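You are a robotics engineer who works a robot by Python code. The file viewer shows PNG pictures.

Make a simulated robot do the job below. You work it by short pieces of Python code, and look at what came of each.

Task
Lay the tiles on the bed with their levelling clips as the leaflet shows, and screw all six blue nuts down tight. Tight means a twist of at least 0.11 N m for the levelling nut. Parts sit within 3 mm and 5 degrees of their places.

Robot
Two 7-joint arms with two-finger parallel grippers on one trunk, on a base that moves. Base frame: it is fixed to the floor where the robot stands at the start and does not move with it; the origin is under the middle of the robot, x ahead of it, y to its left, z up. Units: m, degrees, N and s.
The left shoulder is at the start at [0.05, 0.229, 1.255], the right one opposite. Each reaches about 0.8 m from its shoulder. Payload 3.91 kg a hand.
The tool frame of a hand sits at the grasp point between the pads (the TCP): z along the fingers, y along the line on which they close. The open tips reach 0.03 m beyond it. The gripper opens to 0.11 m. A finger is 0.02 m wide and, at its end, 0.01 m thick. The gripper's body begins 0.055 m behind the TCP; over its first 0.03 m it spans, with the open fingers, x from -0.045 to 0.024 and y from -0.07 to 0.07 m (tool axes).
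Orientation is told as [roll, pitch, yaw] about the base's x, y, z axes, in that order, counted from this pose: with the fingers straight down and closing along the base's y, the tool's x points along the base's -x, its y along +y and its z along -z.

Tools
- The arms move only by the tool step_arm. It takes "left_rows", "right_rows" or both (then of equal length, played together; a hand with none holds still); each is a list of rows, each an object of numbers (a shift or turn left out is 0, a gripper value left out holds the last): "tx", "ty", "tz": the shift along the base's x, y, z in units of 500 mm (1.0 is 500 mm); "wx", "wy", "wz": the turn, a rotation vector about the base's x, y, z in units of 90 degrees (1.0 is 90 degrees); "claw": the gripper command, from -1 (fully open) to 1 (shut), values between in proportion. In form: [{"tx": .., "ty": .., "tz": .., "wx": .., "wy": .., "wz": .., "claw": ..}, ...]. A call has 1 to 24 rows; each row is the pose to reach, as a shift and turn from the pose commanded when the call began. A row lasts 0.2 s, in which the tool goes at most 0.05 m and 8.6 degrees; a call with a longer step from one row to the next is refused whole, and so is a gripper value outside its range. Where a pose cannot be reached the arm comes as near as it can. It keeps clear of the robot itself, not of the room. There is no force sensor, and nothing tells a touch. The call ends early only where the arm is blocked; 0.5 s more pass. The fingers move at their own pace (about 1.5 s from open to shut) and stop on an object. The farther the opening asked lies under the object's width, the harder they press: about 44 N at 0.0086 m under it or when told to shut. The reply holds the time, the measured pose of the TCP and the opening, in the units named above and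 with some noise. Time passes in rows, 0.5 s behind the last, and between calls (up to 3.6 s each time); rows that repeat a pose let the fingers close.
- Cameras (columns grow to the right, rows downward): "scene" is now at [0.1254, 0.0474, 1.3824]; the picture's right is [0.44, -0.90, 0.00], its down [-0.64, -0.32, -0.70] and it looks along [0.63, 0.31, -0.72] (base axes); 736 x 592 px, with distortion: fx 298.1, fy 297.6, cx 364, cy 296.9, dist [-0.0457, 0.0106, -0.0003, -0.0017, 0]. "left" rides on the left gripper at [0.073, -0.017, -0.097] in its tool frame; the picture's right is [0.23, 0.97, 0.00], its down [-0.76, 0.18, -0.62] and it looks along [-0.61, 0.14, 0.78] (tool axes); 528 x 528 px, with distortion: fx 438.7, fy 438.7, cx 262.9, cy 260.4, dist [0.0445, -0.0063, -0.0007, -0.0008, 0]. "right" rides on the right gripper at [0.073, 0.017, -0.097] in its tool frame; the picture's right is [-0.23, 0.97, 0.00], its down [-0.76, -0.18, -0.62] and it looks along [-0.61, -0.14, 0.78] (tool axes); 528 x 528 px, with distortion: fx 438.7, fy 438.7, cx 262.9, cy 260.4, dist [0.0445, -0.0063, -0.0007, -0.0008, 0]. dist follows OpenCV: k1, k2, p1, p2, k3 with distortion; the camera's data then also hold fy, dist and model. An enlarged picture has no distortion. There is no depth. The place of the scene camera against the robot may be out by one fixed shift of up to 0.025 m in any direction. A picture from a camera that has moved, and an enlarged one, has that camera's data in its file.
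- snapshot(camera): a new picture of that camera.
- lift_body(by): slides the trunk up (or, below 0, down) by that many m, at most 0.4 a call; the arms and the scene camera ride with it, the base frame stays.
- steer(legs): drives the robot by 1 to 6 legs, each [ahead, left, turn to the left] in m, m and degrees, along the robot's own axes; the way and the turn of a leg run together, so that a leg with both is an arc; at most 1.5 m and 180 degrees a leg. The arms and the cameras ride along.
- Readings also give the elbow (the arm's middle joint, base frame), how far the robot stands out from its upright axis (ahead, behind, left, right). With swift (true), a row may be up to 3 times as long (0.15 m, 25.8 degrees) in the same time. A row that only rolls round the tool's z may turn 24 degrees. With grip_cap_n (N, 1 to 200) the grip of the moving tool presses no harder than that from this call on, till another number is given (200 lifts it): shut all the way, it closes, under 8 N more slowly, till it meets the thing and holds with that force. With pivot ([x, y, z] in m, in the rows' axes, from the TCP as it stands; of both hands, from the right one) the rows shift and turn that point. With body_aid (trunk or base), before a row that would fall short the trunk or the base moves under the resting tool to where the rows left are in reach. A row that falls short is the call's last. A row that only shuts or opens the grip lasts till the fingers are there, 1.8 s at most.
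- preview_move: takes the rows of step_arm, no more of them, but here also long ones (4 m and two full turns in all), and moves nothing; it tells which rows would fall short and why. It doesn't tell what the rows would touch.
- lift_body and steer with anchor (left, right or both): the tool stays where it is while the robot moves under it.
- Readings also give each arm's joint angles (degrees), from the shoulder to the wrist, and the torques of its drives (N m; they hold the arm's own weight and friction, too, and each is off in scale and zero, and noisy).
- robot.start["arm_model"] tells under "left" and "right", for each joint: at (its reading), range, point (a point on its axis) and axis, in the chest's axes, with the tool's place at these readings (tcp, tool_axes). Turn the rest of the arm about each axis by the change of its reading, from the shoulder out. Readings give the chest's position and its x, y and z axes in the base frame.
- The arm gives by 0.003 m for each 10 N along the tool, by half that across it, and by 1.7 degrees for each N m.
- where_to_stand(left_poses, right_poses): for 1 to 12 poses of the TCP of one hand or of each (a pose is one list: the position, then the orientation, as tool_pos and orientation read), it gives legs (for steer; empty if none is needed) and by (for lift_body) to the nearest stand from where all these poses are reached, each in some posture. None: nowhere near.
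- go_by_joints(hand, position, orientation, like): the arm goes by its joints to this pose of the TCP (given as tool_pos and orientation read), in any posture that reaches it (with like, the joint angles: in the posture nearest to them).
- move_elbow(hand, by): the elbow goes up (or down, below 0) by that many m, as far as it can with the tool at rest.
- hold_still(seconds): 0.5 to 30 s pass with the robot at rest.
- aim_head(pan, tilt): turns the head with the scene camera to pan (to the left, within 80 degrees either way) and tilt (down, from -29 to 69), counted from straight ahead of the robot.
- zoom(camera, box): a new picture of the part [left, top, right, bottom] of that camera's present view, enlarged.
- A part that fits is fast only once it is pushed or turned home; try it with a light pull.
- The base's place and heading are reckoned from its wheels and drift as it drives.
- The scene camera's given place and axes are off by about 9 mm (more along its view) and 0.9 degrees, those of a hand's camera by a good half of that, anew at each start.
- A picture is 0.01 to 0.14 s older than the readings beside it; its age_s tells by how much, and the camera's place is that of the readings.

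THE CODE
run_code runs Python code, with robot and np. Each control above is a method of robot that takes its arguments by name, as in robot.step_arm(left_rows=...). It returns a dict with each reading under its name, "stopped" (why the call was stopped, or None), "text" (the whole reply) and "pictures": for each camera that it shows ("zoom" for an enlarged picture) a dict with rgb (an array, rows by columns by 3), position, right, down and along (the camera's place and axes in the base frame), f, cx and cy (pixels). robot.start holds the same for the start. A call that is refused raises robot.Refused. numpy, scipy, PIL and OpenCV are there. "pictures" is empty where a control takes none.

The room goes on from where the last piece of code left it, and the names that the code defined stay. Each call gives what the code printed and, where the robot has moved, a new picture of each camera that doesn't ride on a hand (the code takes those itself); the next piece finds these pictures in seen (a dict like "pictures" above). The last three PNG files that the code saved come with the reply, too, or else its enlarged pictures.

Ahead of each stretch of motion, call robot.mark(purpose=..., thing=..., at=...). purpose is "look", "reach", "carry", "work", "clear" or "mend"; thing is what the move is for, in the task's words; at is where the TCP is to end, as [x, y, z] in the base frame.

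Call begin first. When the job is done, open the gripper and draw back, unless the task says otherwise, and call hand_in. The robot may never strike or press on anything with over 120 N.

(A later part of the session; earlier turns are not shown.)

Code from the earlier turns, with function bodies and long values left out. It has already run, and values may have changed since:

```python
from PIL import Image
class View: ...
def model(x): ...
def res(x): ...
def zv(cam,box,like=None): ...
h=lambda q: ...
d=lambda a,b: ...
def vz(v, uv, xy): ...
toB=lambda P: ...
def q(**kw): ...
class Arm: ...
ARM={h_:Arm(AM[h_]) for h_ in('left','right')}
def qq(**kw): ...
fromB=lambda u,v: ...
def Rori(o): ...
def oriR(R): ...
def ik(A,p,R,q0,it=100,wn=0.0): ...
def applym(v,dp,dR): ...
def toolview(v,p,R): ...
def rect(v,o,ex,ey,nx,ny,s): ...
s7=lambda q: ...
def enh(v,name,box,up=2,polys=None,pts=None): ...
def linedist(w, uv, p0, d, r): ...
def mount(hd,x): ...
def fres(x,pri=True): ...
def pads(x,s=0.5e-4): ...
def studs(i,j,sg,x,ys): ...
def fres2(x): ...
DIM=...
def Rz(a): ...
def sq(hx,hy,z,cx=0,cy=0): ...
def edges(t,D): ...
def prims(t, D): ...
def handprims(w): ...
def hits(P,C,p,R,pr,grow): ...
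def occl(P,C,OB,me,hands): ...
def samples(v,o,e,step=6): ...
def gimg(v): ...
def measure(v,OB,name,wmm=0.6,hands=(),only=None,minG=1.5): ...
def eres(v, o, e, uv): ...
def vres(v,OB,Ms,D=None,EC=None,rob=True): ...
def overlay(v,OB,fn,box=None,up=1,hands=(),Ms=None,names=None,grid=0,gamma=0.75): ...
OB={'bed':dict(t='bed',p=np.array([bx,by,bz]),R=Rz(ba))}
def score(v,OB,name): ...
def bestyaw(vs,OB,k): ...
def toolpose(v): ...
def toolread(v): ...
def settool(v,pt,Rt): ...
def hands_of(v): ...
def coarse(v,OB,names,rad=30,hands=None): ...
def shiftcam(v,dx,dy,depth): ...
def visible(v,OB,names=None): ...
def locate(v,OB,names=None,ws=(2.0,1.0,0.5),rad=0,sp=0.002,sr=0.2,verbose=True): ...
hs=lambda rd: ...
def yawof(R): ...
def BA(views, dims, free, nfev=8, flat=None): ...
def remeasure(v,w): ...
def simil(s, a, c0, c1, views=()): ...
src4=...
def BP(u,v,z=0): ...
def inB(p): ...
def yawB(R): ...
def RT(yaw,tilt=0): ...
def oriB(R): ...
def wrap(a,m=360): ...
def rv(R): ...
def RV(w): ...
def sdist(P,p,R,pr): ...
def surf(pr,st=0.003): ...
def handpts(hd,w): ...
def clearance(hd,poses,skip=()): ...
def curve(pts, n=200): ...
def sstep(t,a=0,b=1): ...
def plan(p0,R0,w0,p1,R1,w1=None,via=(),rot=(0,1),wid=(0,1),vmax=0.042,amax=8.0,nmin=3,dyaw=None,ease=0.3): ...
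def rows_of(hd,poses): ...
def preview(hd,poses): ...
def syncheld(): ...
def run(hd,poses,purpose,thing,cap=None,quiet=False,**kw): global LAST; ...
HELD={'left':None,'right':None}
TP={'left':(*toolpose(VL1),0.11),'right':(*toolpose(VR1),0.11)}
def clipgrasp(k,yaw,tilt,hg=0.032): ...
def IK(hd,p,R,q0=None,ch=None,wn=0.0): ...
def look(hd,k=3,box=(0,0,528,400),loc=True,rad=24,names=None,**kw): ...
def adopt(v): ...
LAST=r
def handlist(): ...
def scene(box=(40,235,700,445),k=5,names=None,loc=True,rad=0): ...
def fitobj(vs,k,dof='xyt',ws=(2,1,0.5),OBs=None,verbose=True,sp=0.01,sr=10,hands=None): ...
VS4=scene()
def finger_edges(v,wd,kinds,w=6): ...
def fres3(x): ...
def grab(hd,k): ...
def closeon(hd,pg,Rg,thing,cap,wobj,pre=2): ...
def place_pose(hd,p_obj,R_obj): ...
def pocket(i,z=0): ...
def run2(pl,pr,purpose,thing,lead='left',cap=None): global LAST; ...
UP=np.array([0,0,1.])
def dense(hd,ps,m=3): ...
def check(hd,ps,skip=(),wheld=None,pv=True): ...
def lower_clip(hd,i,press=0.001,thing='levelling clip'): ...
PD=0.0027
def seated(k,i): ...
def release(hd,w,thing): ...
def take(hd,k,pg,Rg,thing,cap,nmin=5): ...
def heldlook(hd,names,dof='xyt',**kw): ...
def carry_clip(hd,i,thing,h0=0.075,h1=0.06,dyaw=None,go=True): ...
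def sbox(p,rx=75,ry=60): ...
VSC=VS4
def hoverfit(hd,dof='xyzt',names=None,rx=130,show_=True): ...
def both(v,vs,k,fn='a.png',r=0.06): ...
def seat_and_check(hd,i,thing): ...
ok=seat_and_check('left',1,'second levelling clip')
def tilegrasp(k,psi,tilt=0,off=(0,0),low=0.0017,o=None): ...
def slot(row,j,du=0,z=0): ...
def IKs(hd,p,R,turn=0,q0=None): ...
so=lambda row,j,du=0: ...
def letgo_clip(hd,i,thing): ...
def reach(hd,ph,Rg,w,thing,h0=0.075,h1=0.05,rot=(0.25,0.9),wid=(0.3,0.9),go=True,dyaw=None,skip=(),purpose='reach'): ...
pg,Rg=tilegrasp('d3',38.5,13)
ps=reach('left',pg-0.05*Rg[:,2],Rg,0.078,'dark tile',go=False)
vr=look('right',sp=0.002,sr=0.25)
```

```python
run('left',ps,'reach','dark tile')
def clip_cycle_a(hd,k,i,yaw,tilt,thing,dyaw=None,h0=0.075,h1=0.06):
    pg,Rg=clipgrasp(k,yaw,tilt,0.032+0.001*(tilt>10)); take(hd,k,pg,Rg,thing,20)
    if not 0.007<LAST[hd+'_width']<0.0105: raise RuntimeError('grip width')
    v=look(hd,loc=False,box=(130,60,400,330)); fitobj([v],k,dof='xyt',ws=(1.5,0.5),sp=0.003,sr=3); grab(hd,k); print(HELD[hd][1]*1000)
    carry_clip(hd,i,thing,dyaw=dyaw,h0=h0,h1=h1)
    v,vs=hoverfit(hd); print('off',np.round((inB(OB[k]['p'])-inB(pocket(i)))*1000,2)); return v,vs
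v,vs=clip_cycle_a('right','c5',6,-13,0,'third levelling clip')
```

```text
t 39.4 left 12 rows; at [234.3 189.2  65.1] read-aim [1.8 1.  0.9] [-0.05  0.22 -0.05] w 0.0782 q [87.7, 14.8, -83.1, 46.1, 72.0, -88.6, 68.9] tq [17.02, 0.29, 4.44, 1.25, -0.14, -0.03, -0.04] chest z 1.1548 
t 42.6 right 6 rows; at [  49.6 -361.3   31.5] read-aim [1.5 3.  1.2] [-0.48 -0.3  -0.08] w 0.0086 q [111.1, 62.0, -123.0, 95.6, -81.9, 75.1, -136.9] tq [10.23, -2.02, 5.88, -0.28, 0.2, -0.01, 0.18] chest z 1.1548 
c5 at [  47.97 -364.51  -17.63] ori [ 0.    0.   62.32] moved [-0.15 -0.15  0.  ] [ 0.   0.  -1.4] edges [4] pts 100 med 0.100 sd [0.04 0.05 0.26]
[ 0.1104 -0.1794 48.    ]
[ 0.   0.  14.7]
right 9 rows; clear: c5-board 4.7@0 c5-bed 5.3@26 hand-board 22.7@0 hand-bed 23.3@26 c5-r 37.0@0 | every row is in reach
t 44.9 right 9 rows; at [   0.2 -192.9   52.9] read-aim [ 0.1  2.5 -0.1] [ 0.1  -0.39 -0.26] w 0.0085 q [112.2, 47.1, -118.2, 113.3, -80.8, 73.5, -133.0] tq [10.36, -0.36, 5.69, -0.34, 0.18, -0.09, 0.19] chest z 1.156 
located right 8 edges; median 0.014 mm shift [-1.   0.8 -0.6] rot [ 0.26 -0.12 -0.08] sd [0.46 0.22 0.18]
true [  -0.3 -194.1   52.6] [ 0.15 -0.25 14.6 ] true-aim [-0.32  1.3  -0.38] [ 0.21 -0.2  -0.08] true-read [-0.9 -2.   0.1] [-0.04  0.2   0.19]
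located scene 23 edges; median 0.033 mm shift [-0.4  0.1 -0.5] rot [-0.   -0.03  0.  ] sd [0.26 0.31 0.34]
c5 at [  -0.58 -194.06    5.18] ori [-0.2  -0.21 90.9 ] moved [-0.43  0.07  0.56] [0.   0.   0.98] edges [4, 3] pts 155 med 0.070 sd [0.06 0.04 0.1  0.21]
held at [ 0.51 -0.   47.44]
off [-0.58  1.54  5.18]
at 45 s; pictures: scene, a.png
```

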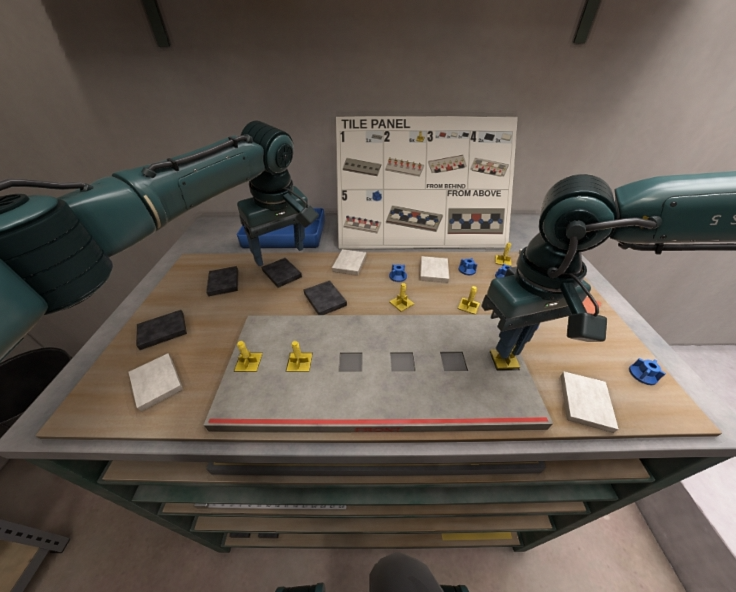

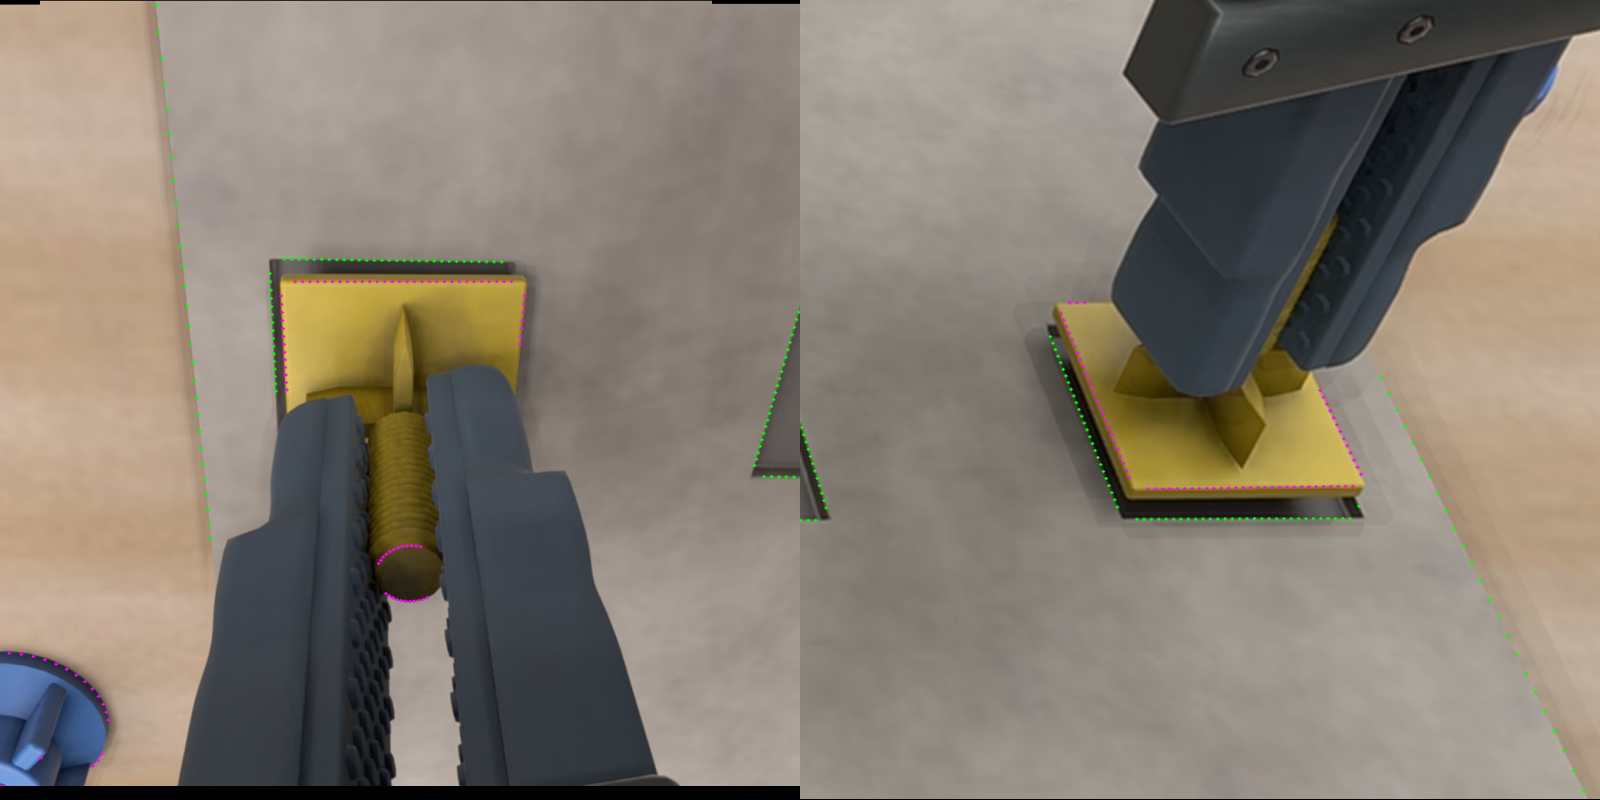

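```python
fitobj([v,vs],'c5',dof='all',ws=(0.8,0.5),sp=0.002,sr=1); grab('right','c5')
def lower_clip(hd,i,press=0.001,thing='levelling clip',gain=0.8):
    k=HELD[hd][0]; yw=yawB(OB[k]['R']); Ro=OB['bed']['R']@Rz(np.radians(90*round(yw/90)))
    tgt=pocket(i,-PD-press); tgt[:2]-=(1-gain)*(tgt-OB[k]['p'])[:2]; Ro=RV(gain*rv(Ro@OB[k]['R'].T))@OB[k]['R']
    p1,R1=place_pose(hd,tgt,Ro); p0=TP[hd][0]; top=np.r_[p1[:2],p0[2]]
    ps=plan(*TP[hd],p1,R1,via=[top,top-0.001*UP,top-0.002*UP],rot=(0,0.4),nmin=5)
    return run(hd,ps,'carry',thing+' into its pocket')
ok=seat_and_check('right',6,'third levelling clip'); print(ok)
if ok:
    letgo_clip('right',6,'third levelling clip')
    pg,Rg=clipgrasp('c6',-6,23,0.033); print(IK('right',pg,Rg))
    reach('right',pg-0.04*Rg[:,2],Rg,0.034,'fourth levelling clip')
    vr=look('right',sp=0.002,sr=0.25); adopt(vr); overlay(vr,OB,'b.png',up=0.7,hands=hands_of(vr))
    print(clearance('right',[(pg,Rg,0.034)]))
```

```text
c5 at [  -0.63 -194.11    5.01] ori [ 0.09 -0.15 90.65] moved [-0.05 -0.04 -0.18] [-0.06  0.29 -0.25] edges [4, 3] pts 155 med 0.056 sd [0.07 0.05 0.12 0.11 0.11 0.23]
t 46.1 right 5 rows; at [   2.1 -193.3   45.2] read-aim [1.9 1.9 1. ] [ 0.11 -0.09 -0.16] w 0.0085 q [111.2, 47.2, -118.6, 113.1, -81.7, 72.8, -132.5] tq [9.81, -0.85, 5.27, -0.04, 0.1, -0.19, 0.21] chest z 1.156 
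located right 8 edges; median 0.008 mm shift [ 0.1 -0.1  0.6] rot [ 0.07 -0.03 -0.  ] sd [0.43 0.22 0.19]
true [   0.3 -195.3   44.9] [ 0.06 -0.34 14.08] true-aim [ 0.09 -0.09  0.64] [ 0.05 -0.05 -0.  ] true-read [-1.2 -0.9 -0.4] [0.06 0.11 0.18]
located scene 23 edges; median 0.038 mm shift [-0.1  0.  -0.3] rot [ 0.  0. -0.] sd [0.25 0.3  0.33]
c5 at [  -1.43 -195.25   -0.79] ori [-0.03 -0.08 89.97] moved [-1.43  0.1   1.98] [-0.   -0.   -0.15] edges [4, 3] pts 162 med 0.051 sd [0.07 0.04 0.12 0.21]
held at [ 1.92  0.41 45.63]
seat error mm [-1.43  0.36  1.91]
False
at 46 s; pictures: scene, a.png
```

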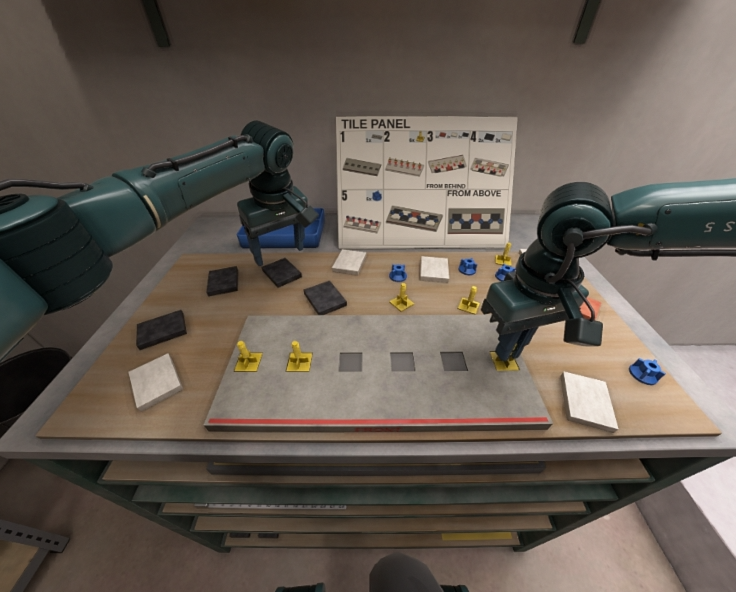

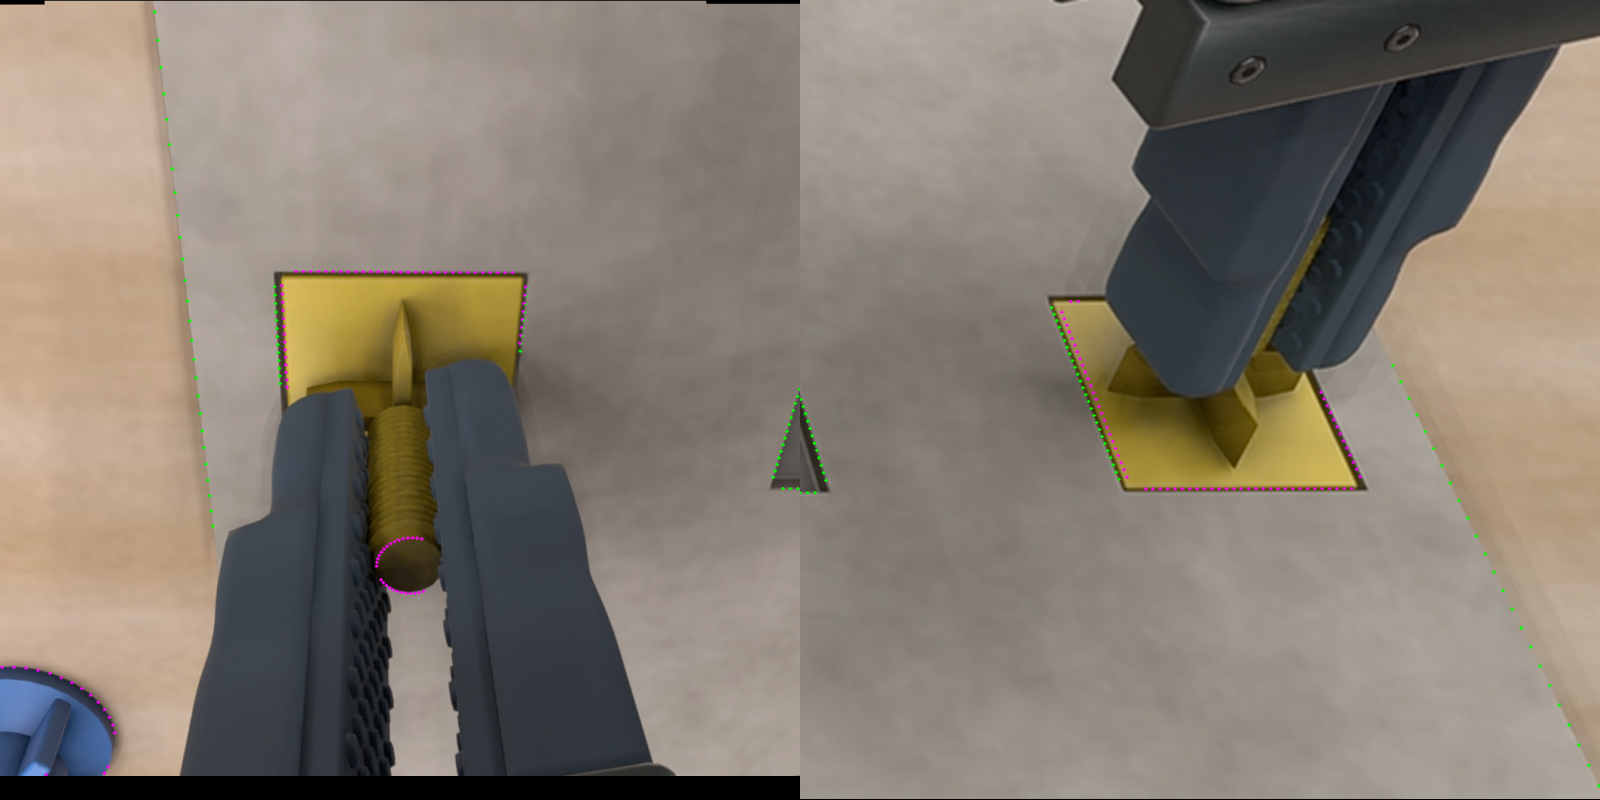

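```python
def hoverfit(hd,dof='xyzt',names=None,rx=130,show_=True,ws=(1.2,0.7,0.4)):
    k=HELD[hd][0]; names=names or [n for n in OB if n!=k and OB[n]['t'] in('bed','tile','dtile')]
    v=look(hd,names=names,sp=0.002,sr=0.25); adopt(v)
    vs=scene(box=sbox(OB[k]['p'],rx,75),names=names)
    fitobj([v,vs],k,dof=dof,ws=ws,sp=0.001,sr=1); grab(hd,k); print('held at',np.round(HELD[hd][1]*1000,2))
    if show_: both(v,vs,k)
    return v,vs
def seat_and_check(hd,i,thing):
    k=HELD[hd][0]; lower_clip(hd,i,0.0007,thing); aim=TP[hd]
    v,vs=hoverfit(hd,dof='xyzt',ws=(0.3,)); q=inB(OB[k]['p'])-inB(pocket(i,-PD)); print('seat error mm',np.round(q*1000,2))
    TP[hd]=(np.r_[TP[hd][0][:2],aim[0][2]],TP[hd][1],aim[2])
    return np.abs(q[:2]).max()<0.0009 and abs(q[2])<0.0006
OB['c5']=dict(t='clip',p=BP(0,-0.19535,-0.00277),R=OB['bed']['R']@Rz(np.pi/2),ontable=False); grab('right','c5')
v,vs=hoverfit('right',ws=(0.3,)); q=inB(OB['c5']['p'])-inB(pocket(6,-PD)); print(q*1000)
if np.abs(q).max()<0.0008:
    TP['right']=(TP['right'][0]-0.0006*UP,*TP['right'][1:])
    letgo_clip('right',6,'third levelling clip')
    pg,Rg=clipgrasp('c6',-6,23,0.033); print(IK('right',pg,Rg))
    reach('right',pg-0.04*Rg[:,2],Rg,0.034,'fourth levelling clip')
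    vr=look('right',sp=0.002,sr=0.25); adopt(vr); overlay(vr,OB,'b.png',up=0.7,hands=hands_of(vr))
    print(clearance('right',[(pg,Rg,0.034)]))
```

```text
located right 8 edges; median 0.008 mm shift [-0.  -0.   0.6] rot [ 0.01 -0.01  0.  ] sd [0.43 0.22 0.19]
true [   0.3 -195.3   44.9] [ 0.06 -0.36 14.08] true-aim [-0.01 -0.    0.64] [ 0.   -0.01  0.  ] true-read [-1.2 -0.9 -0.4] [0.06 0.1  0.18]
located scene 23 edges; median 0.038 mm shift [-0.2 -0.1 -0.2] rot [0.01 0.01 0.  ] sd [0.24 0.3  0.32]
c5 at [  -0.04 -195.43   -2.42] ori [-0.01 -0.   90.05] moved [-0.04 -0.08 -0.29] [0.   0.   0.05] edges [4, 3] pts 129 med 0.043 sd [0.07 0.04 0.11 0.19]
held at [ 0.63 -0.1  47.27]
[-0.0356  0.1795  0.2801]
(array([  93.5,   26.3, -112.5,   41.9,  -81. ,   57.2, -157.1]), np.float64(0.0), array([-0.082, -0.342,  0.258]))
right 11 rows; clear: hand-c5 8.8@0 hand-c6 19.0@32 hand-bed 19.3@0 hand-board 36.6@0 hand-n3 37.8@32 | every row is in reach
t 49.7 right 11 rows; at [ 267.5 -296.2   67.8] read-aim [-0.8  1.2  0.9] [-0.17  0.12 -0.25] w 0.0337 q [98.5, 30.6, -111.8, 51.3, -84.1, 60.7, -151.9] tq [16.95, 0.59, 4.46, -0.83, -0.07, -0.47, 0.23] chest z 1.1563 
located right 14 edges; median 0.056 mm shift [ 0.3  0.7 -1.1] rot [-0.34 -0.04 -0.11] sd [0.15 0.2  0.16]
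true [ 268.7 -297.4   65.8] [ -0.37 -22.96  -5.97] true-aim [ 0.38  0.01 -1.08] [-0.34  0.07 -0.11] true-read [-0.7 -1.1 -0.8] [-0.09  0.04  0.1 ]
hand-c6 4.6@0 hand-board 16.2@0 hand-w4 21.5@0 hand-n3 33.5@0 hand-back 43.8@0
at 50 s; pictures: scene, a.png, b.png
```

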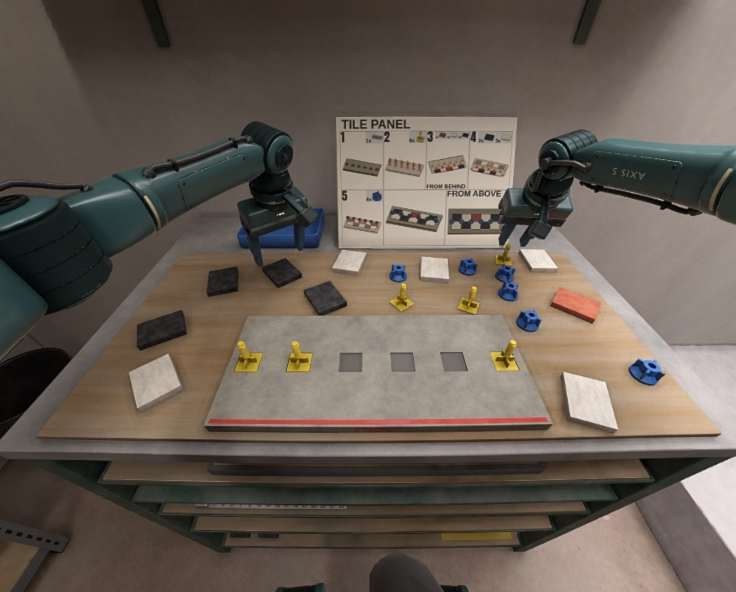

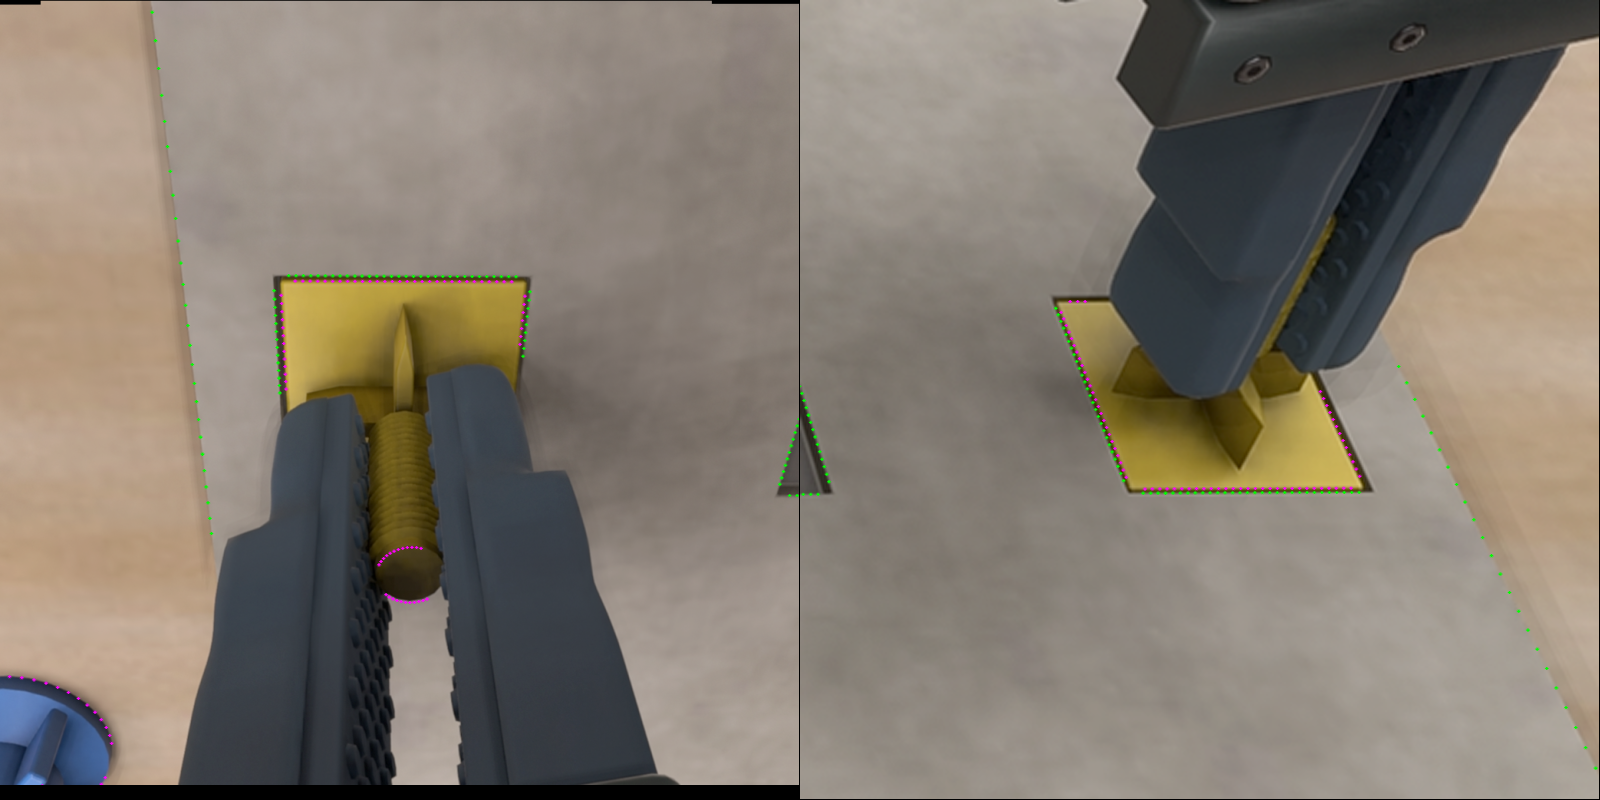

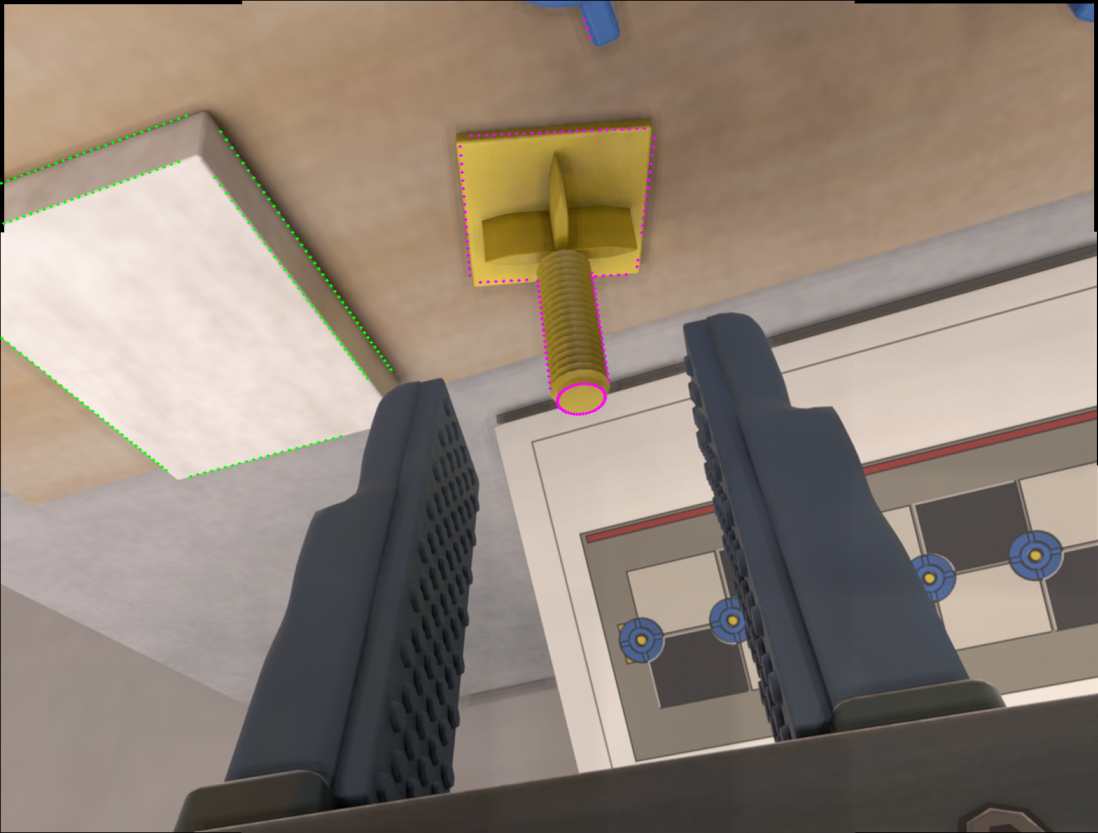

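```python
src4=src4.replace("    return ' '.join('%s-%s %.1f@%d'","    global CLR; CLR=res\n    return ' '.join('%s-%s %.1f@%d'")
import re
exec(src4[src4.index('def clearance'):src4.index('def curve')])
def check(hd,ps,skip=(),wheld=None,pv=True,need=0.005,okpairs=()):
    d=dense(hd,ps)
    if wheld is not None: d=[(p,R,max(w,wheld)) for p,R,w in d]
    txt=preview(hd,ps) if pv else 'every row is in reach'
    print(hd,len(ps),'rows; clear:',clearance(hd,d,skip),'|',txt)
    bad=[(a,b) for (a,b),(x,i) in CLR.items() if x<(need if b not in('board','bed') else -0.0002) and (a,b) not in okpairs]
    if bad or not txt.startswith('every row is in reach'): raise RuntimeError('path not clear '+str(bad))
fitobj([vr],'c6')
v,vs=clip_cycle_a('right','c6',5,-6,23,'fourth levelling clip',h0=0.10,h1=0.07)
```

```text
c6 at [ 290.37 -299.78  -17.63] ori [ 0.    0.   72.71] moved [ 0.3  -0.11  0.  ] [0.   0.   2.38] edges [7] pts 225 med 0.068 sd [0.04 0.02 0.17]
t 52.7 right 6 rows; at [ 284.3 -298.2   32. ] read-aim [0.1 0.9 1.9] [-0.09  0.01 -0.11] w 0.0081 q [92.8, 26.0, -110.4, 41.4, -82.9, 58.1, -156.8] tq [16.9, 0.67, 3.93, -0.96, 0.1, -0.36, 0.19] chest z 1.1563 
c6 at [ 289.66 -299.64  -17.63] ori [ 0.    0.   72.86] moved [-0.71  0.14  0.  ] [0.   0.   0.14] edges [4] pts 140 med 0.053 sd [0.05 0.03 0.18]
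[13.5585  0.0679 46.0947]
[  0.  -23.   11.1]
right 13 rows; clear: c6-board 5.1@0 c6-bed 5.3@38 hand-board 21.3@0 hand-bed 21.5@38 c6-n3 25.3@0 | every row is in reach
t 55.7 right 13 rows; at [  -5.7 -116.1   54.3] read-aim [-0.3  2.4  1.6] [-0.05 -0.21 -0.26] w 0.0081 q [113.6, 39.5, -119.7, 127.9, -108.7, 62.8, -97.7] tq [10.1, 0.31, 5.3, -0.33, -0.05, -0.12, 0.15] chest z 1.156 
located right 15 edges; median 0.023 mm shift [-1.5 -0.  -0. ] rot [ 0.07 -0.24 -0.14] sd [0.05 0.08 0.08]
true [  -6.5 -118.3   53.1] [ -0.06 -23.24  11.03] true-aim [-1.14  0.2   0.39] [-0.01 -0.25 -0.14] true-read [-1.7 -0.1 -0.5] [-0.07  0.03  0.05]
located scene 26 edges; median 0.028 mm shift [-0.1  0.2 -0.3] rot [-0.02 -0.   -0.01] sd [0.2  0.36 0.23]
c6 at [   0.03 -117.21    4.86] ori [-0.25  0.01 90.09] moved [ 0.95 -0.02 -0.55] [0.   0.   0.23] edges [4, 2] pts 167 med 0.063 sd [0.09 0.05 0.07 0.21]
held at [12.92 -0.13 46.97]
off [0.03 0.15 4.86]
at 56 s; pictures: scene, a.png
```

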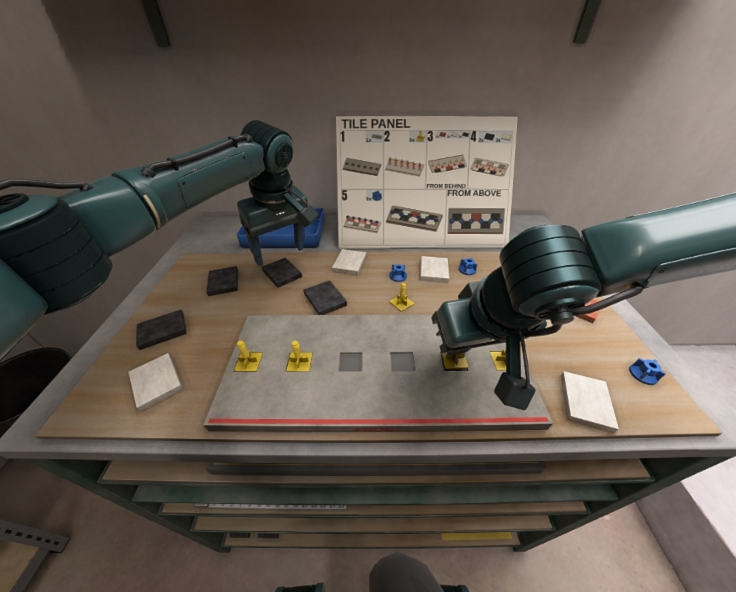

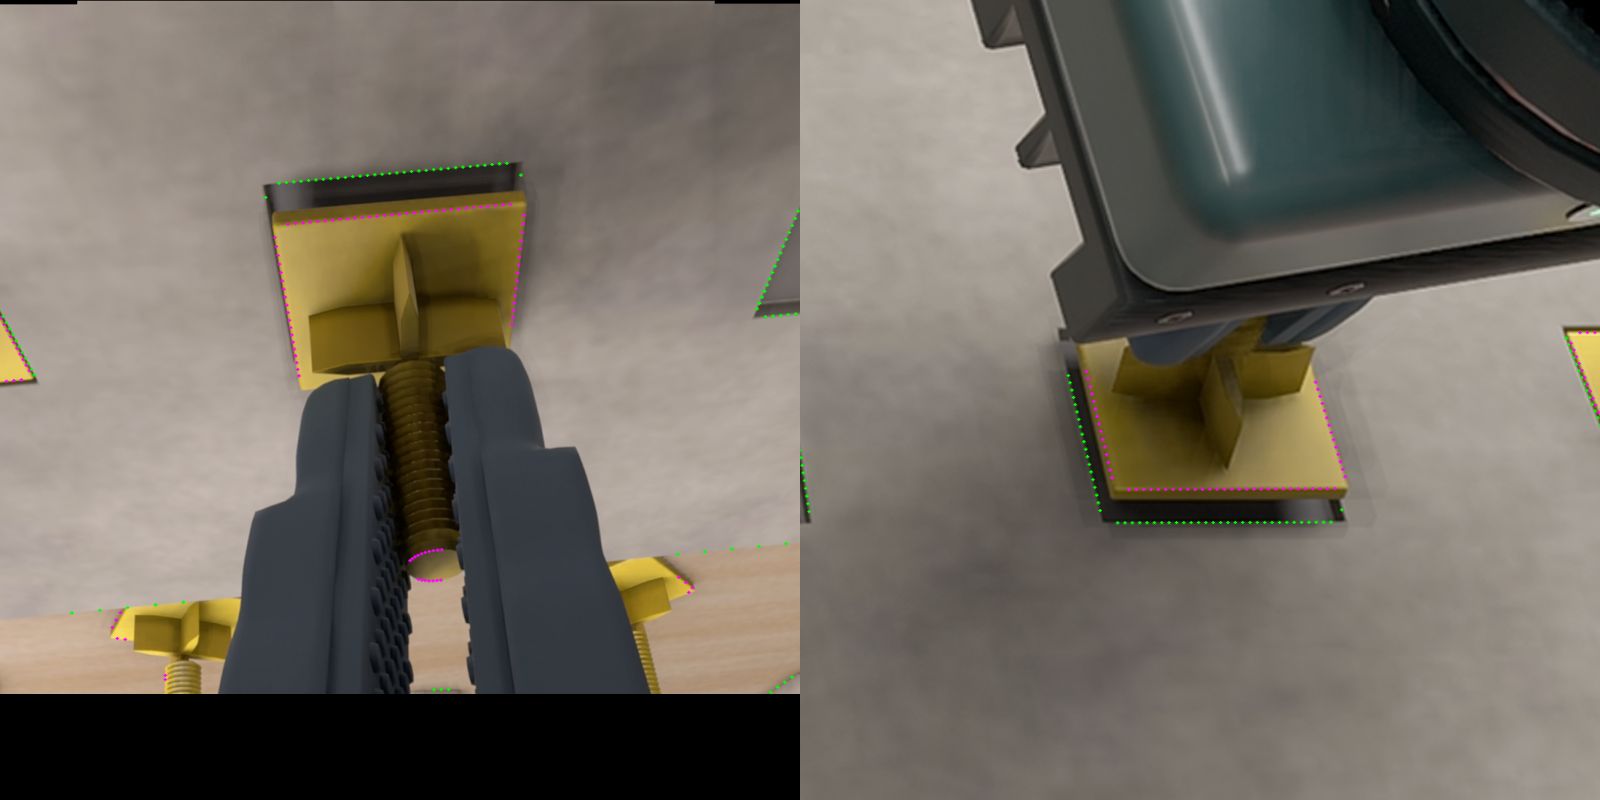

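```python
OB['c6']['p']=OB['c6']['p']+OB['bed']['R']@[0.0002,0,0]; grab('right','c6')
ok=seat_and_check('right',5,'fourth levelling clip'); print(ok)
if ok:
    letgo_clip('right',5,'fourth levelling clip')
    pg,Rg=clipgrasp('c4',-10,0); 
    reach('right',pg+0.04*UP,Rg,0.034,'fifth levelling clip',h0=0.06,h1=0.03)
    vr=look('right',sp=0.002,sr=0.25); adopt(vr); fitobj([vr],'c4'); overlay(vr,OB,'b.png',up=0.6,hands=hands_of(vr))
```

```text
t 57.0 right 5 rows; at [  -5.1 -116.7   46.2] read-aim [1.5 1.7 1.3] [ 0.06  0.26 -0.07] w 0.0081 q [112.5, 39.3, -120.1, 127.4, -109.5, 62.4, -97.6] tq [9.91, -0.28, 4.97, 0.19, -0.11, -0.08, 0.24] chest z 1.156 
located right 13 edges; median 0.042 mm shift [ 0.6 -0.2  0.9] rot [-0.09  0.25  0.09] sd [0.05 0.1  0.08]
true [  -6.4 -118.6   45.3] [  0.04 -22.79  11.01] true-aim [ 0.19 -0.19  0.45] [-0.    0.27  0.09] true-read [-1.6 -1.8 -1. ] [-0.2   0.02  0.15]
located scene 27 edges; median 0.043 mm shift [-0.3  0.4 -0.6] rot [-0.03 -0.03 -0.03] sd [0.21 0.36 0.24]
c6 at [  -0.01 -117.56   -3.07] ori [ 0.22  0.   90.01] moved [-0.02 -0.04 -0.09] [-0.   -0.   -0.09] edges [4, 3] pts 175 med 0.048 sd [0.08 0.04 0.06 0.18]
held at [12.8  -0.21 47.12]
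seat error mm [-0.01 -0.19 -0.37]
True
right 8 rows; clear: hand-c6 8.0@0 hand-c4 17.9@23 hand-bed 18.4@0 hand-board 35.7@0 hand-c5 37.5@0 | every row is in reach
t 59.9 right 8 rows; at [ 140.8 -180.7   71.7] read-aim [ 1.3 -0.3  1.4] [-0.03 -0.2  -0.08] w 0.0343 q [106.1, 29.3, -114.6, 74.6, -71.8, 78.1, -129.3] tq [14.73, 0.57, 5.31, -0.73, 0.13, -0.12, 0.22] chest z 1.1556 
located right 18 edges; median 0.037 mm shift [-0.1 -0.5  1.4] rot [ 0.18 -0.06  0.15] sd [0.12 0.11 0.11]
true [ 139.5 -180.4   71.8] [ 0.17 -0.09 -9.85] true-aim [-0.01 -0.04  1.43] [ 0.15 -0.12  0.15] true-read [ 0.1 -0.6 -0.3] [-0.08  0.1   0.07]
c4 at [ 139.48 -180.32  -17.63] ori [ 0.    0.   61.29] moved [-0.03  0.01  0.  ] [ 0.    0.   -0.08] edges [7] pts 228 med 0.028 sd [0.03 0.02 0.14]
at 60 s; pictures: scene, a.png, b.png
```

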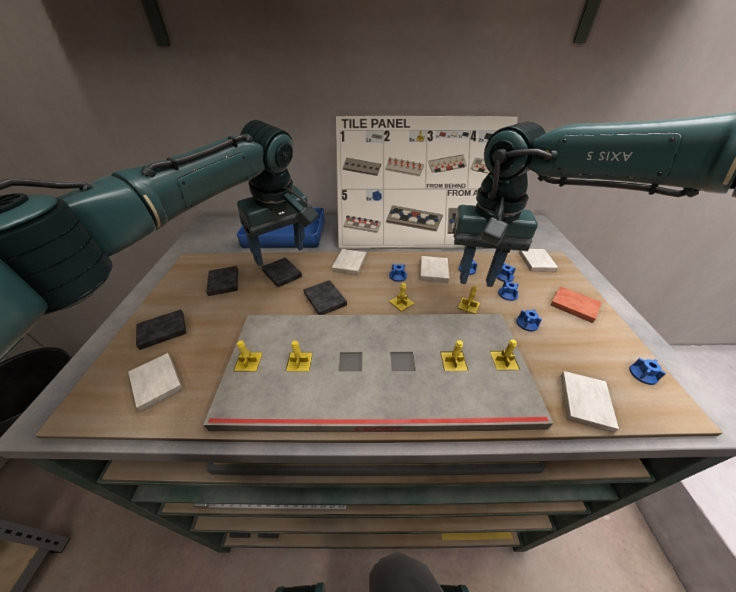

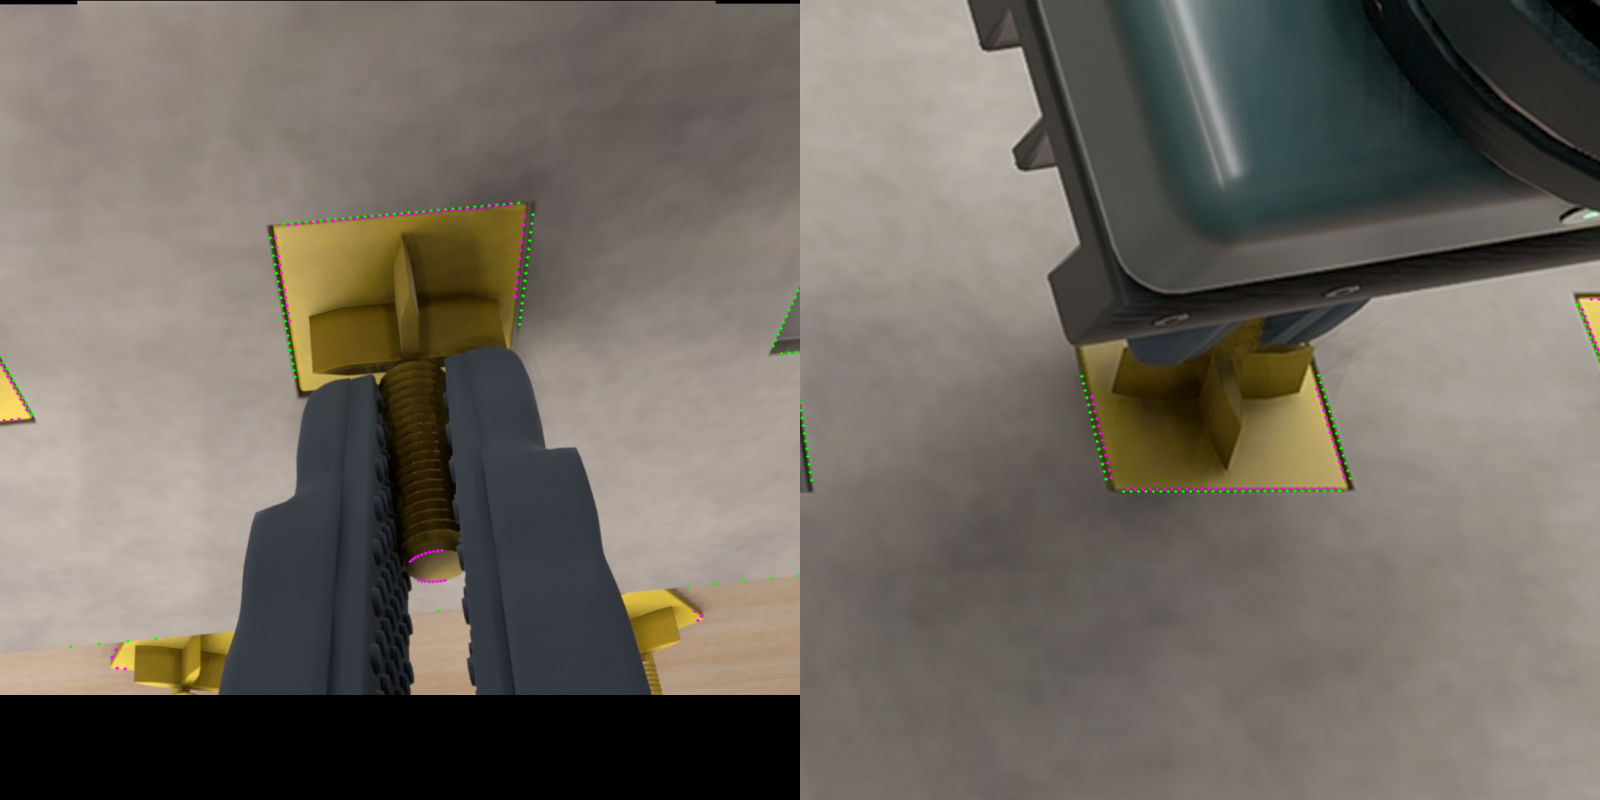

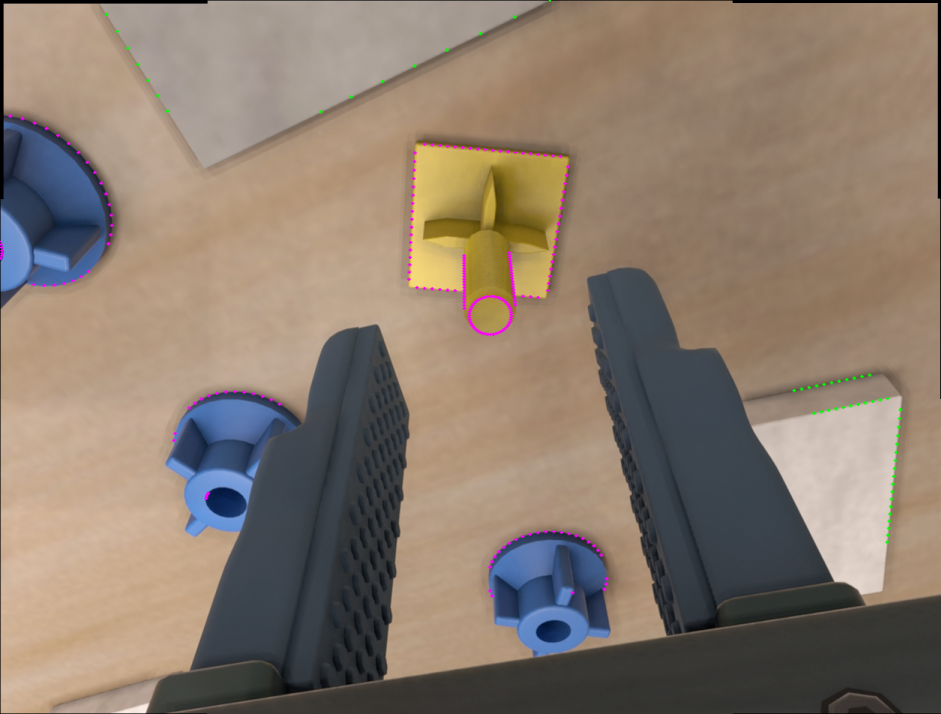

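```python
v,vs=clip_cycle_a('right','c4',4,-10,0,'fifth levelling clip',h0=0.06,h1=0.03)
```

```text
t 62.7 right 6 rows; at [ 140.2 -179.1   30.2] read-aim [ 0.7  1.2 -0.1] [ 0.04  0.2  -0.38] w 0.0088 q [101.6, 28.7, -115.4, 73.6, -73.9, 74.5, -128.9] tq [14.71, -0.11, 5.48, -1.06, 0.24, 0.01, 0.17] chest z 1.1556 
c4 at [ 139.37 -180.65  -17.63] ori [ 0.    0.   59.68] moved [-0.12 -0.33  0.  ] [ 0.    0.   -1.61] edges [4] pts 90 med 0.106 sd [0.04 0.05 0.27]
[ 0.0581 -0.3456 48.    ]
[ 0.   0.  20.3]
right 9 rows; clear: c4-board 4.5@0 c4-bed 5.3@26 hand-board 22.5@0 hand-bed 23.3@26 c4-c6 26.6@16 | every row is in reach
t 64.9 right 9 rows; at [  0.1 -35.8  51.9] read-aim [ 0.2  3.  -1.1] [-0.22  0.02 -0.29] w 0.0085 q [107.9, 20.1, -112.2, 102.4, -76.3, 71.8, -123.0] tq [12.17, 1.56, 5.67, -0.64, 0.22, -0.05, 0.14] chest z 1.1556 
located right 8 edges; median 0.010 mm shift [-0.4  0.8 -1.3] rot [-0.14 -0.05 -0.1 ] sd [0.09 0.25 0.14]
true [ -0.1 -38.3  51.7] [-0.14  0.05 20.21] true-aim [-0.06  0.52 -1.32] [-0.15  0.   -0.1 ] true-read [-1.9 -1.3 -0.5] [0.01 0.03 0.16]
located scene 23 edges; median 0.043 mm shift [-0.3  0.2 -0.6] rot [-0.03 -0.04 -0.01] sd [0.25 0.33 0.26]
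c4 at [ -0.91 -38.77   4.84] ori [ 0.    0.15 91.14] moved [-0.84 -0.05  1.16] [-0.    0.    1.25] edges [4, 4] pts 164 med 0.075 sd [0.08 0.05 0.12 0.2 ]
held at [ 0.87 -0.1  46.84]
off [-0.91  0.35  4.84]
at 65 s; pictures: scene, a.png
```

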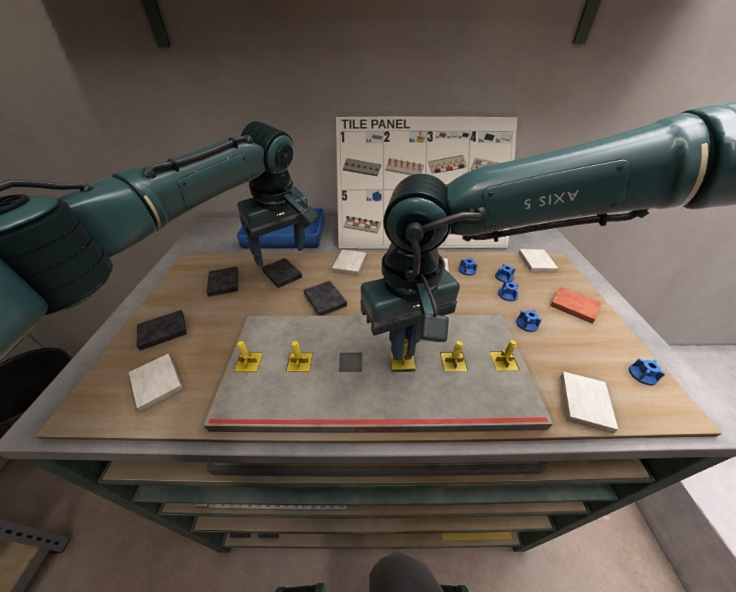

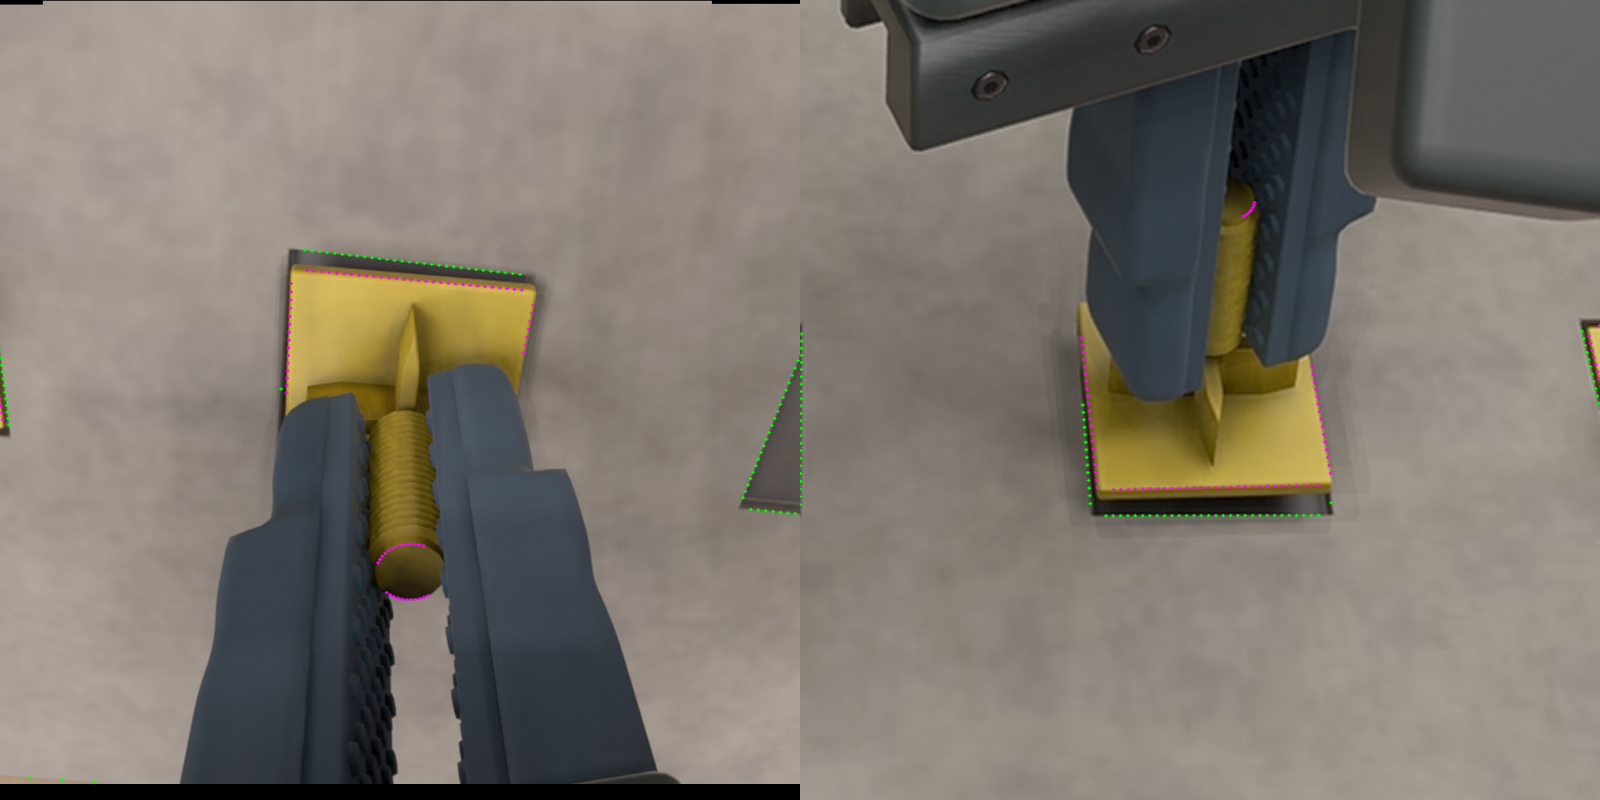

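```python
fitobj([v,vs],'c4',dof='all',ws=(0.5,0.4),sp=0.002,sr=1); grab('right','c4')
ok=seat_and_check('right',4,'fifth levelling clip'); print(ok)
if ok:
    letgo_clip('right',4,'fifth levelling clip')
    pg,Rg=clipgrasp('c3',25,0); 
    reach('right',pg+0.04*UP,Rg,0.034,'sixth levelling clip',h0=0.06,h1=0.03)
    vr=look('right',sp=0.002,sr=0.25); adopt(vr); fitobj([vr],'c3'); overlay(vr,OB,'b.png',up=0.6,hands=hands_of(vr))
```

```text
c4 at [ -0.96 -38.69   5.14] ori [-0.23 -0.   91.56] moved [-0.05  0.08  0.3 ] [ 0.16 -0.23  0.41] edges [4, 4] pts 163 med 0.045 sd [0.07 0.06 0.18 0.09 0.13 0.22]
t 66.2 right 5 rows; at [  0.6 -37.1  44.8] read-aim [-0.2  1.5  1.7] [-0.07 -0.16 -0.05] w 0.0085 q [107.1, 20.0, -112.7, 102.1, -77.1, 71.1, -122.0] tq [11.8, 0.97, 5.52, -0.63, 0.23, -0.08, 0.15] chest z 1.1556 
located right 9 edges; median 0.017 mm shift [ 0.2 -0.2  0.5] rot [ 0.01 -0.17  0.19] sd [0.08 0.2  0.11]
true [  1.2 -38.7  43.8] [-0.18  0.08 19.16] true-aim [ 0.4  -0.13  0.7 ] [-0.04 -0.17  0.19] true-read [-1.3 -0.7 -0.5] [-0.01 -0.08  0.16]
located scene 23 edges; median 0.039 mm shift [-0.2  0.3 -0.6] rot [-0.02 -0.02 -0.02] sd [0.28 0.37 0.28]
c4 at [  0.39 -39.24  -2.72] ori [-0.21  0.04 90.51] moved [ 0.05 -0.03 -0.02] [-0.   -0.    0.01] edges [4, 3] pts 149 med 0.031 sd [0.06 0.04 0.11 0.17]
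held at [ 0.85 -0.06 46.56]
seat error mm [ 0.39 -0.11 -0.02]
True
right 7 rows; clear: hand-c4 8.0@0 hand-c3 17.9@20 hand-bed 18.3@0 hand-board 35.7@0 hand-c6 36.9@0 | every row is in reach
t 68.9 right 7 rows; at [150.9 -52.6  71.8] read-aim [1.5 0.4 1.5] [ 0.    0.   -0.18] w 0.0344 q [101.5, 10.3, -109.1, 60.6, -71.6, 81.2, -157.5] tq [15.92, 1.58, 4.89, -0.79, 0.14, -0.1, 0.23] chest z 1.1542 
located right 16 edges; median 0.060 mm shift [1.5 0.1 0.6] rot [-0.12  0.12 -0.04] sd [0.1  0.13 0.13]
true [150.6 -53.6  70.8] [-0.01  0.17 24.96] true-aim [ 1.25 -0.57  0.4 ] [-0.08  0.15 -0.04] true-read [-0.5 -0.7 -0.3] [-0.08  0.08  0.15]
c3 at [149.35 -53.02 -17.63] ori [ 0.  0. 37.] moved [-0.02 -0.02  0.  ] [ 0.    0.   -0.17] edges [7] pts 222 med 0.033 sd [0.03 0.03 0.16]
at 69 s; pictures: scene, a.png, b.png
```

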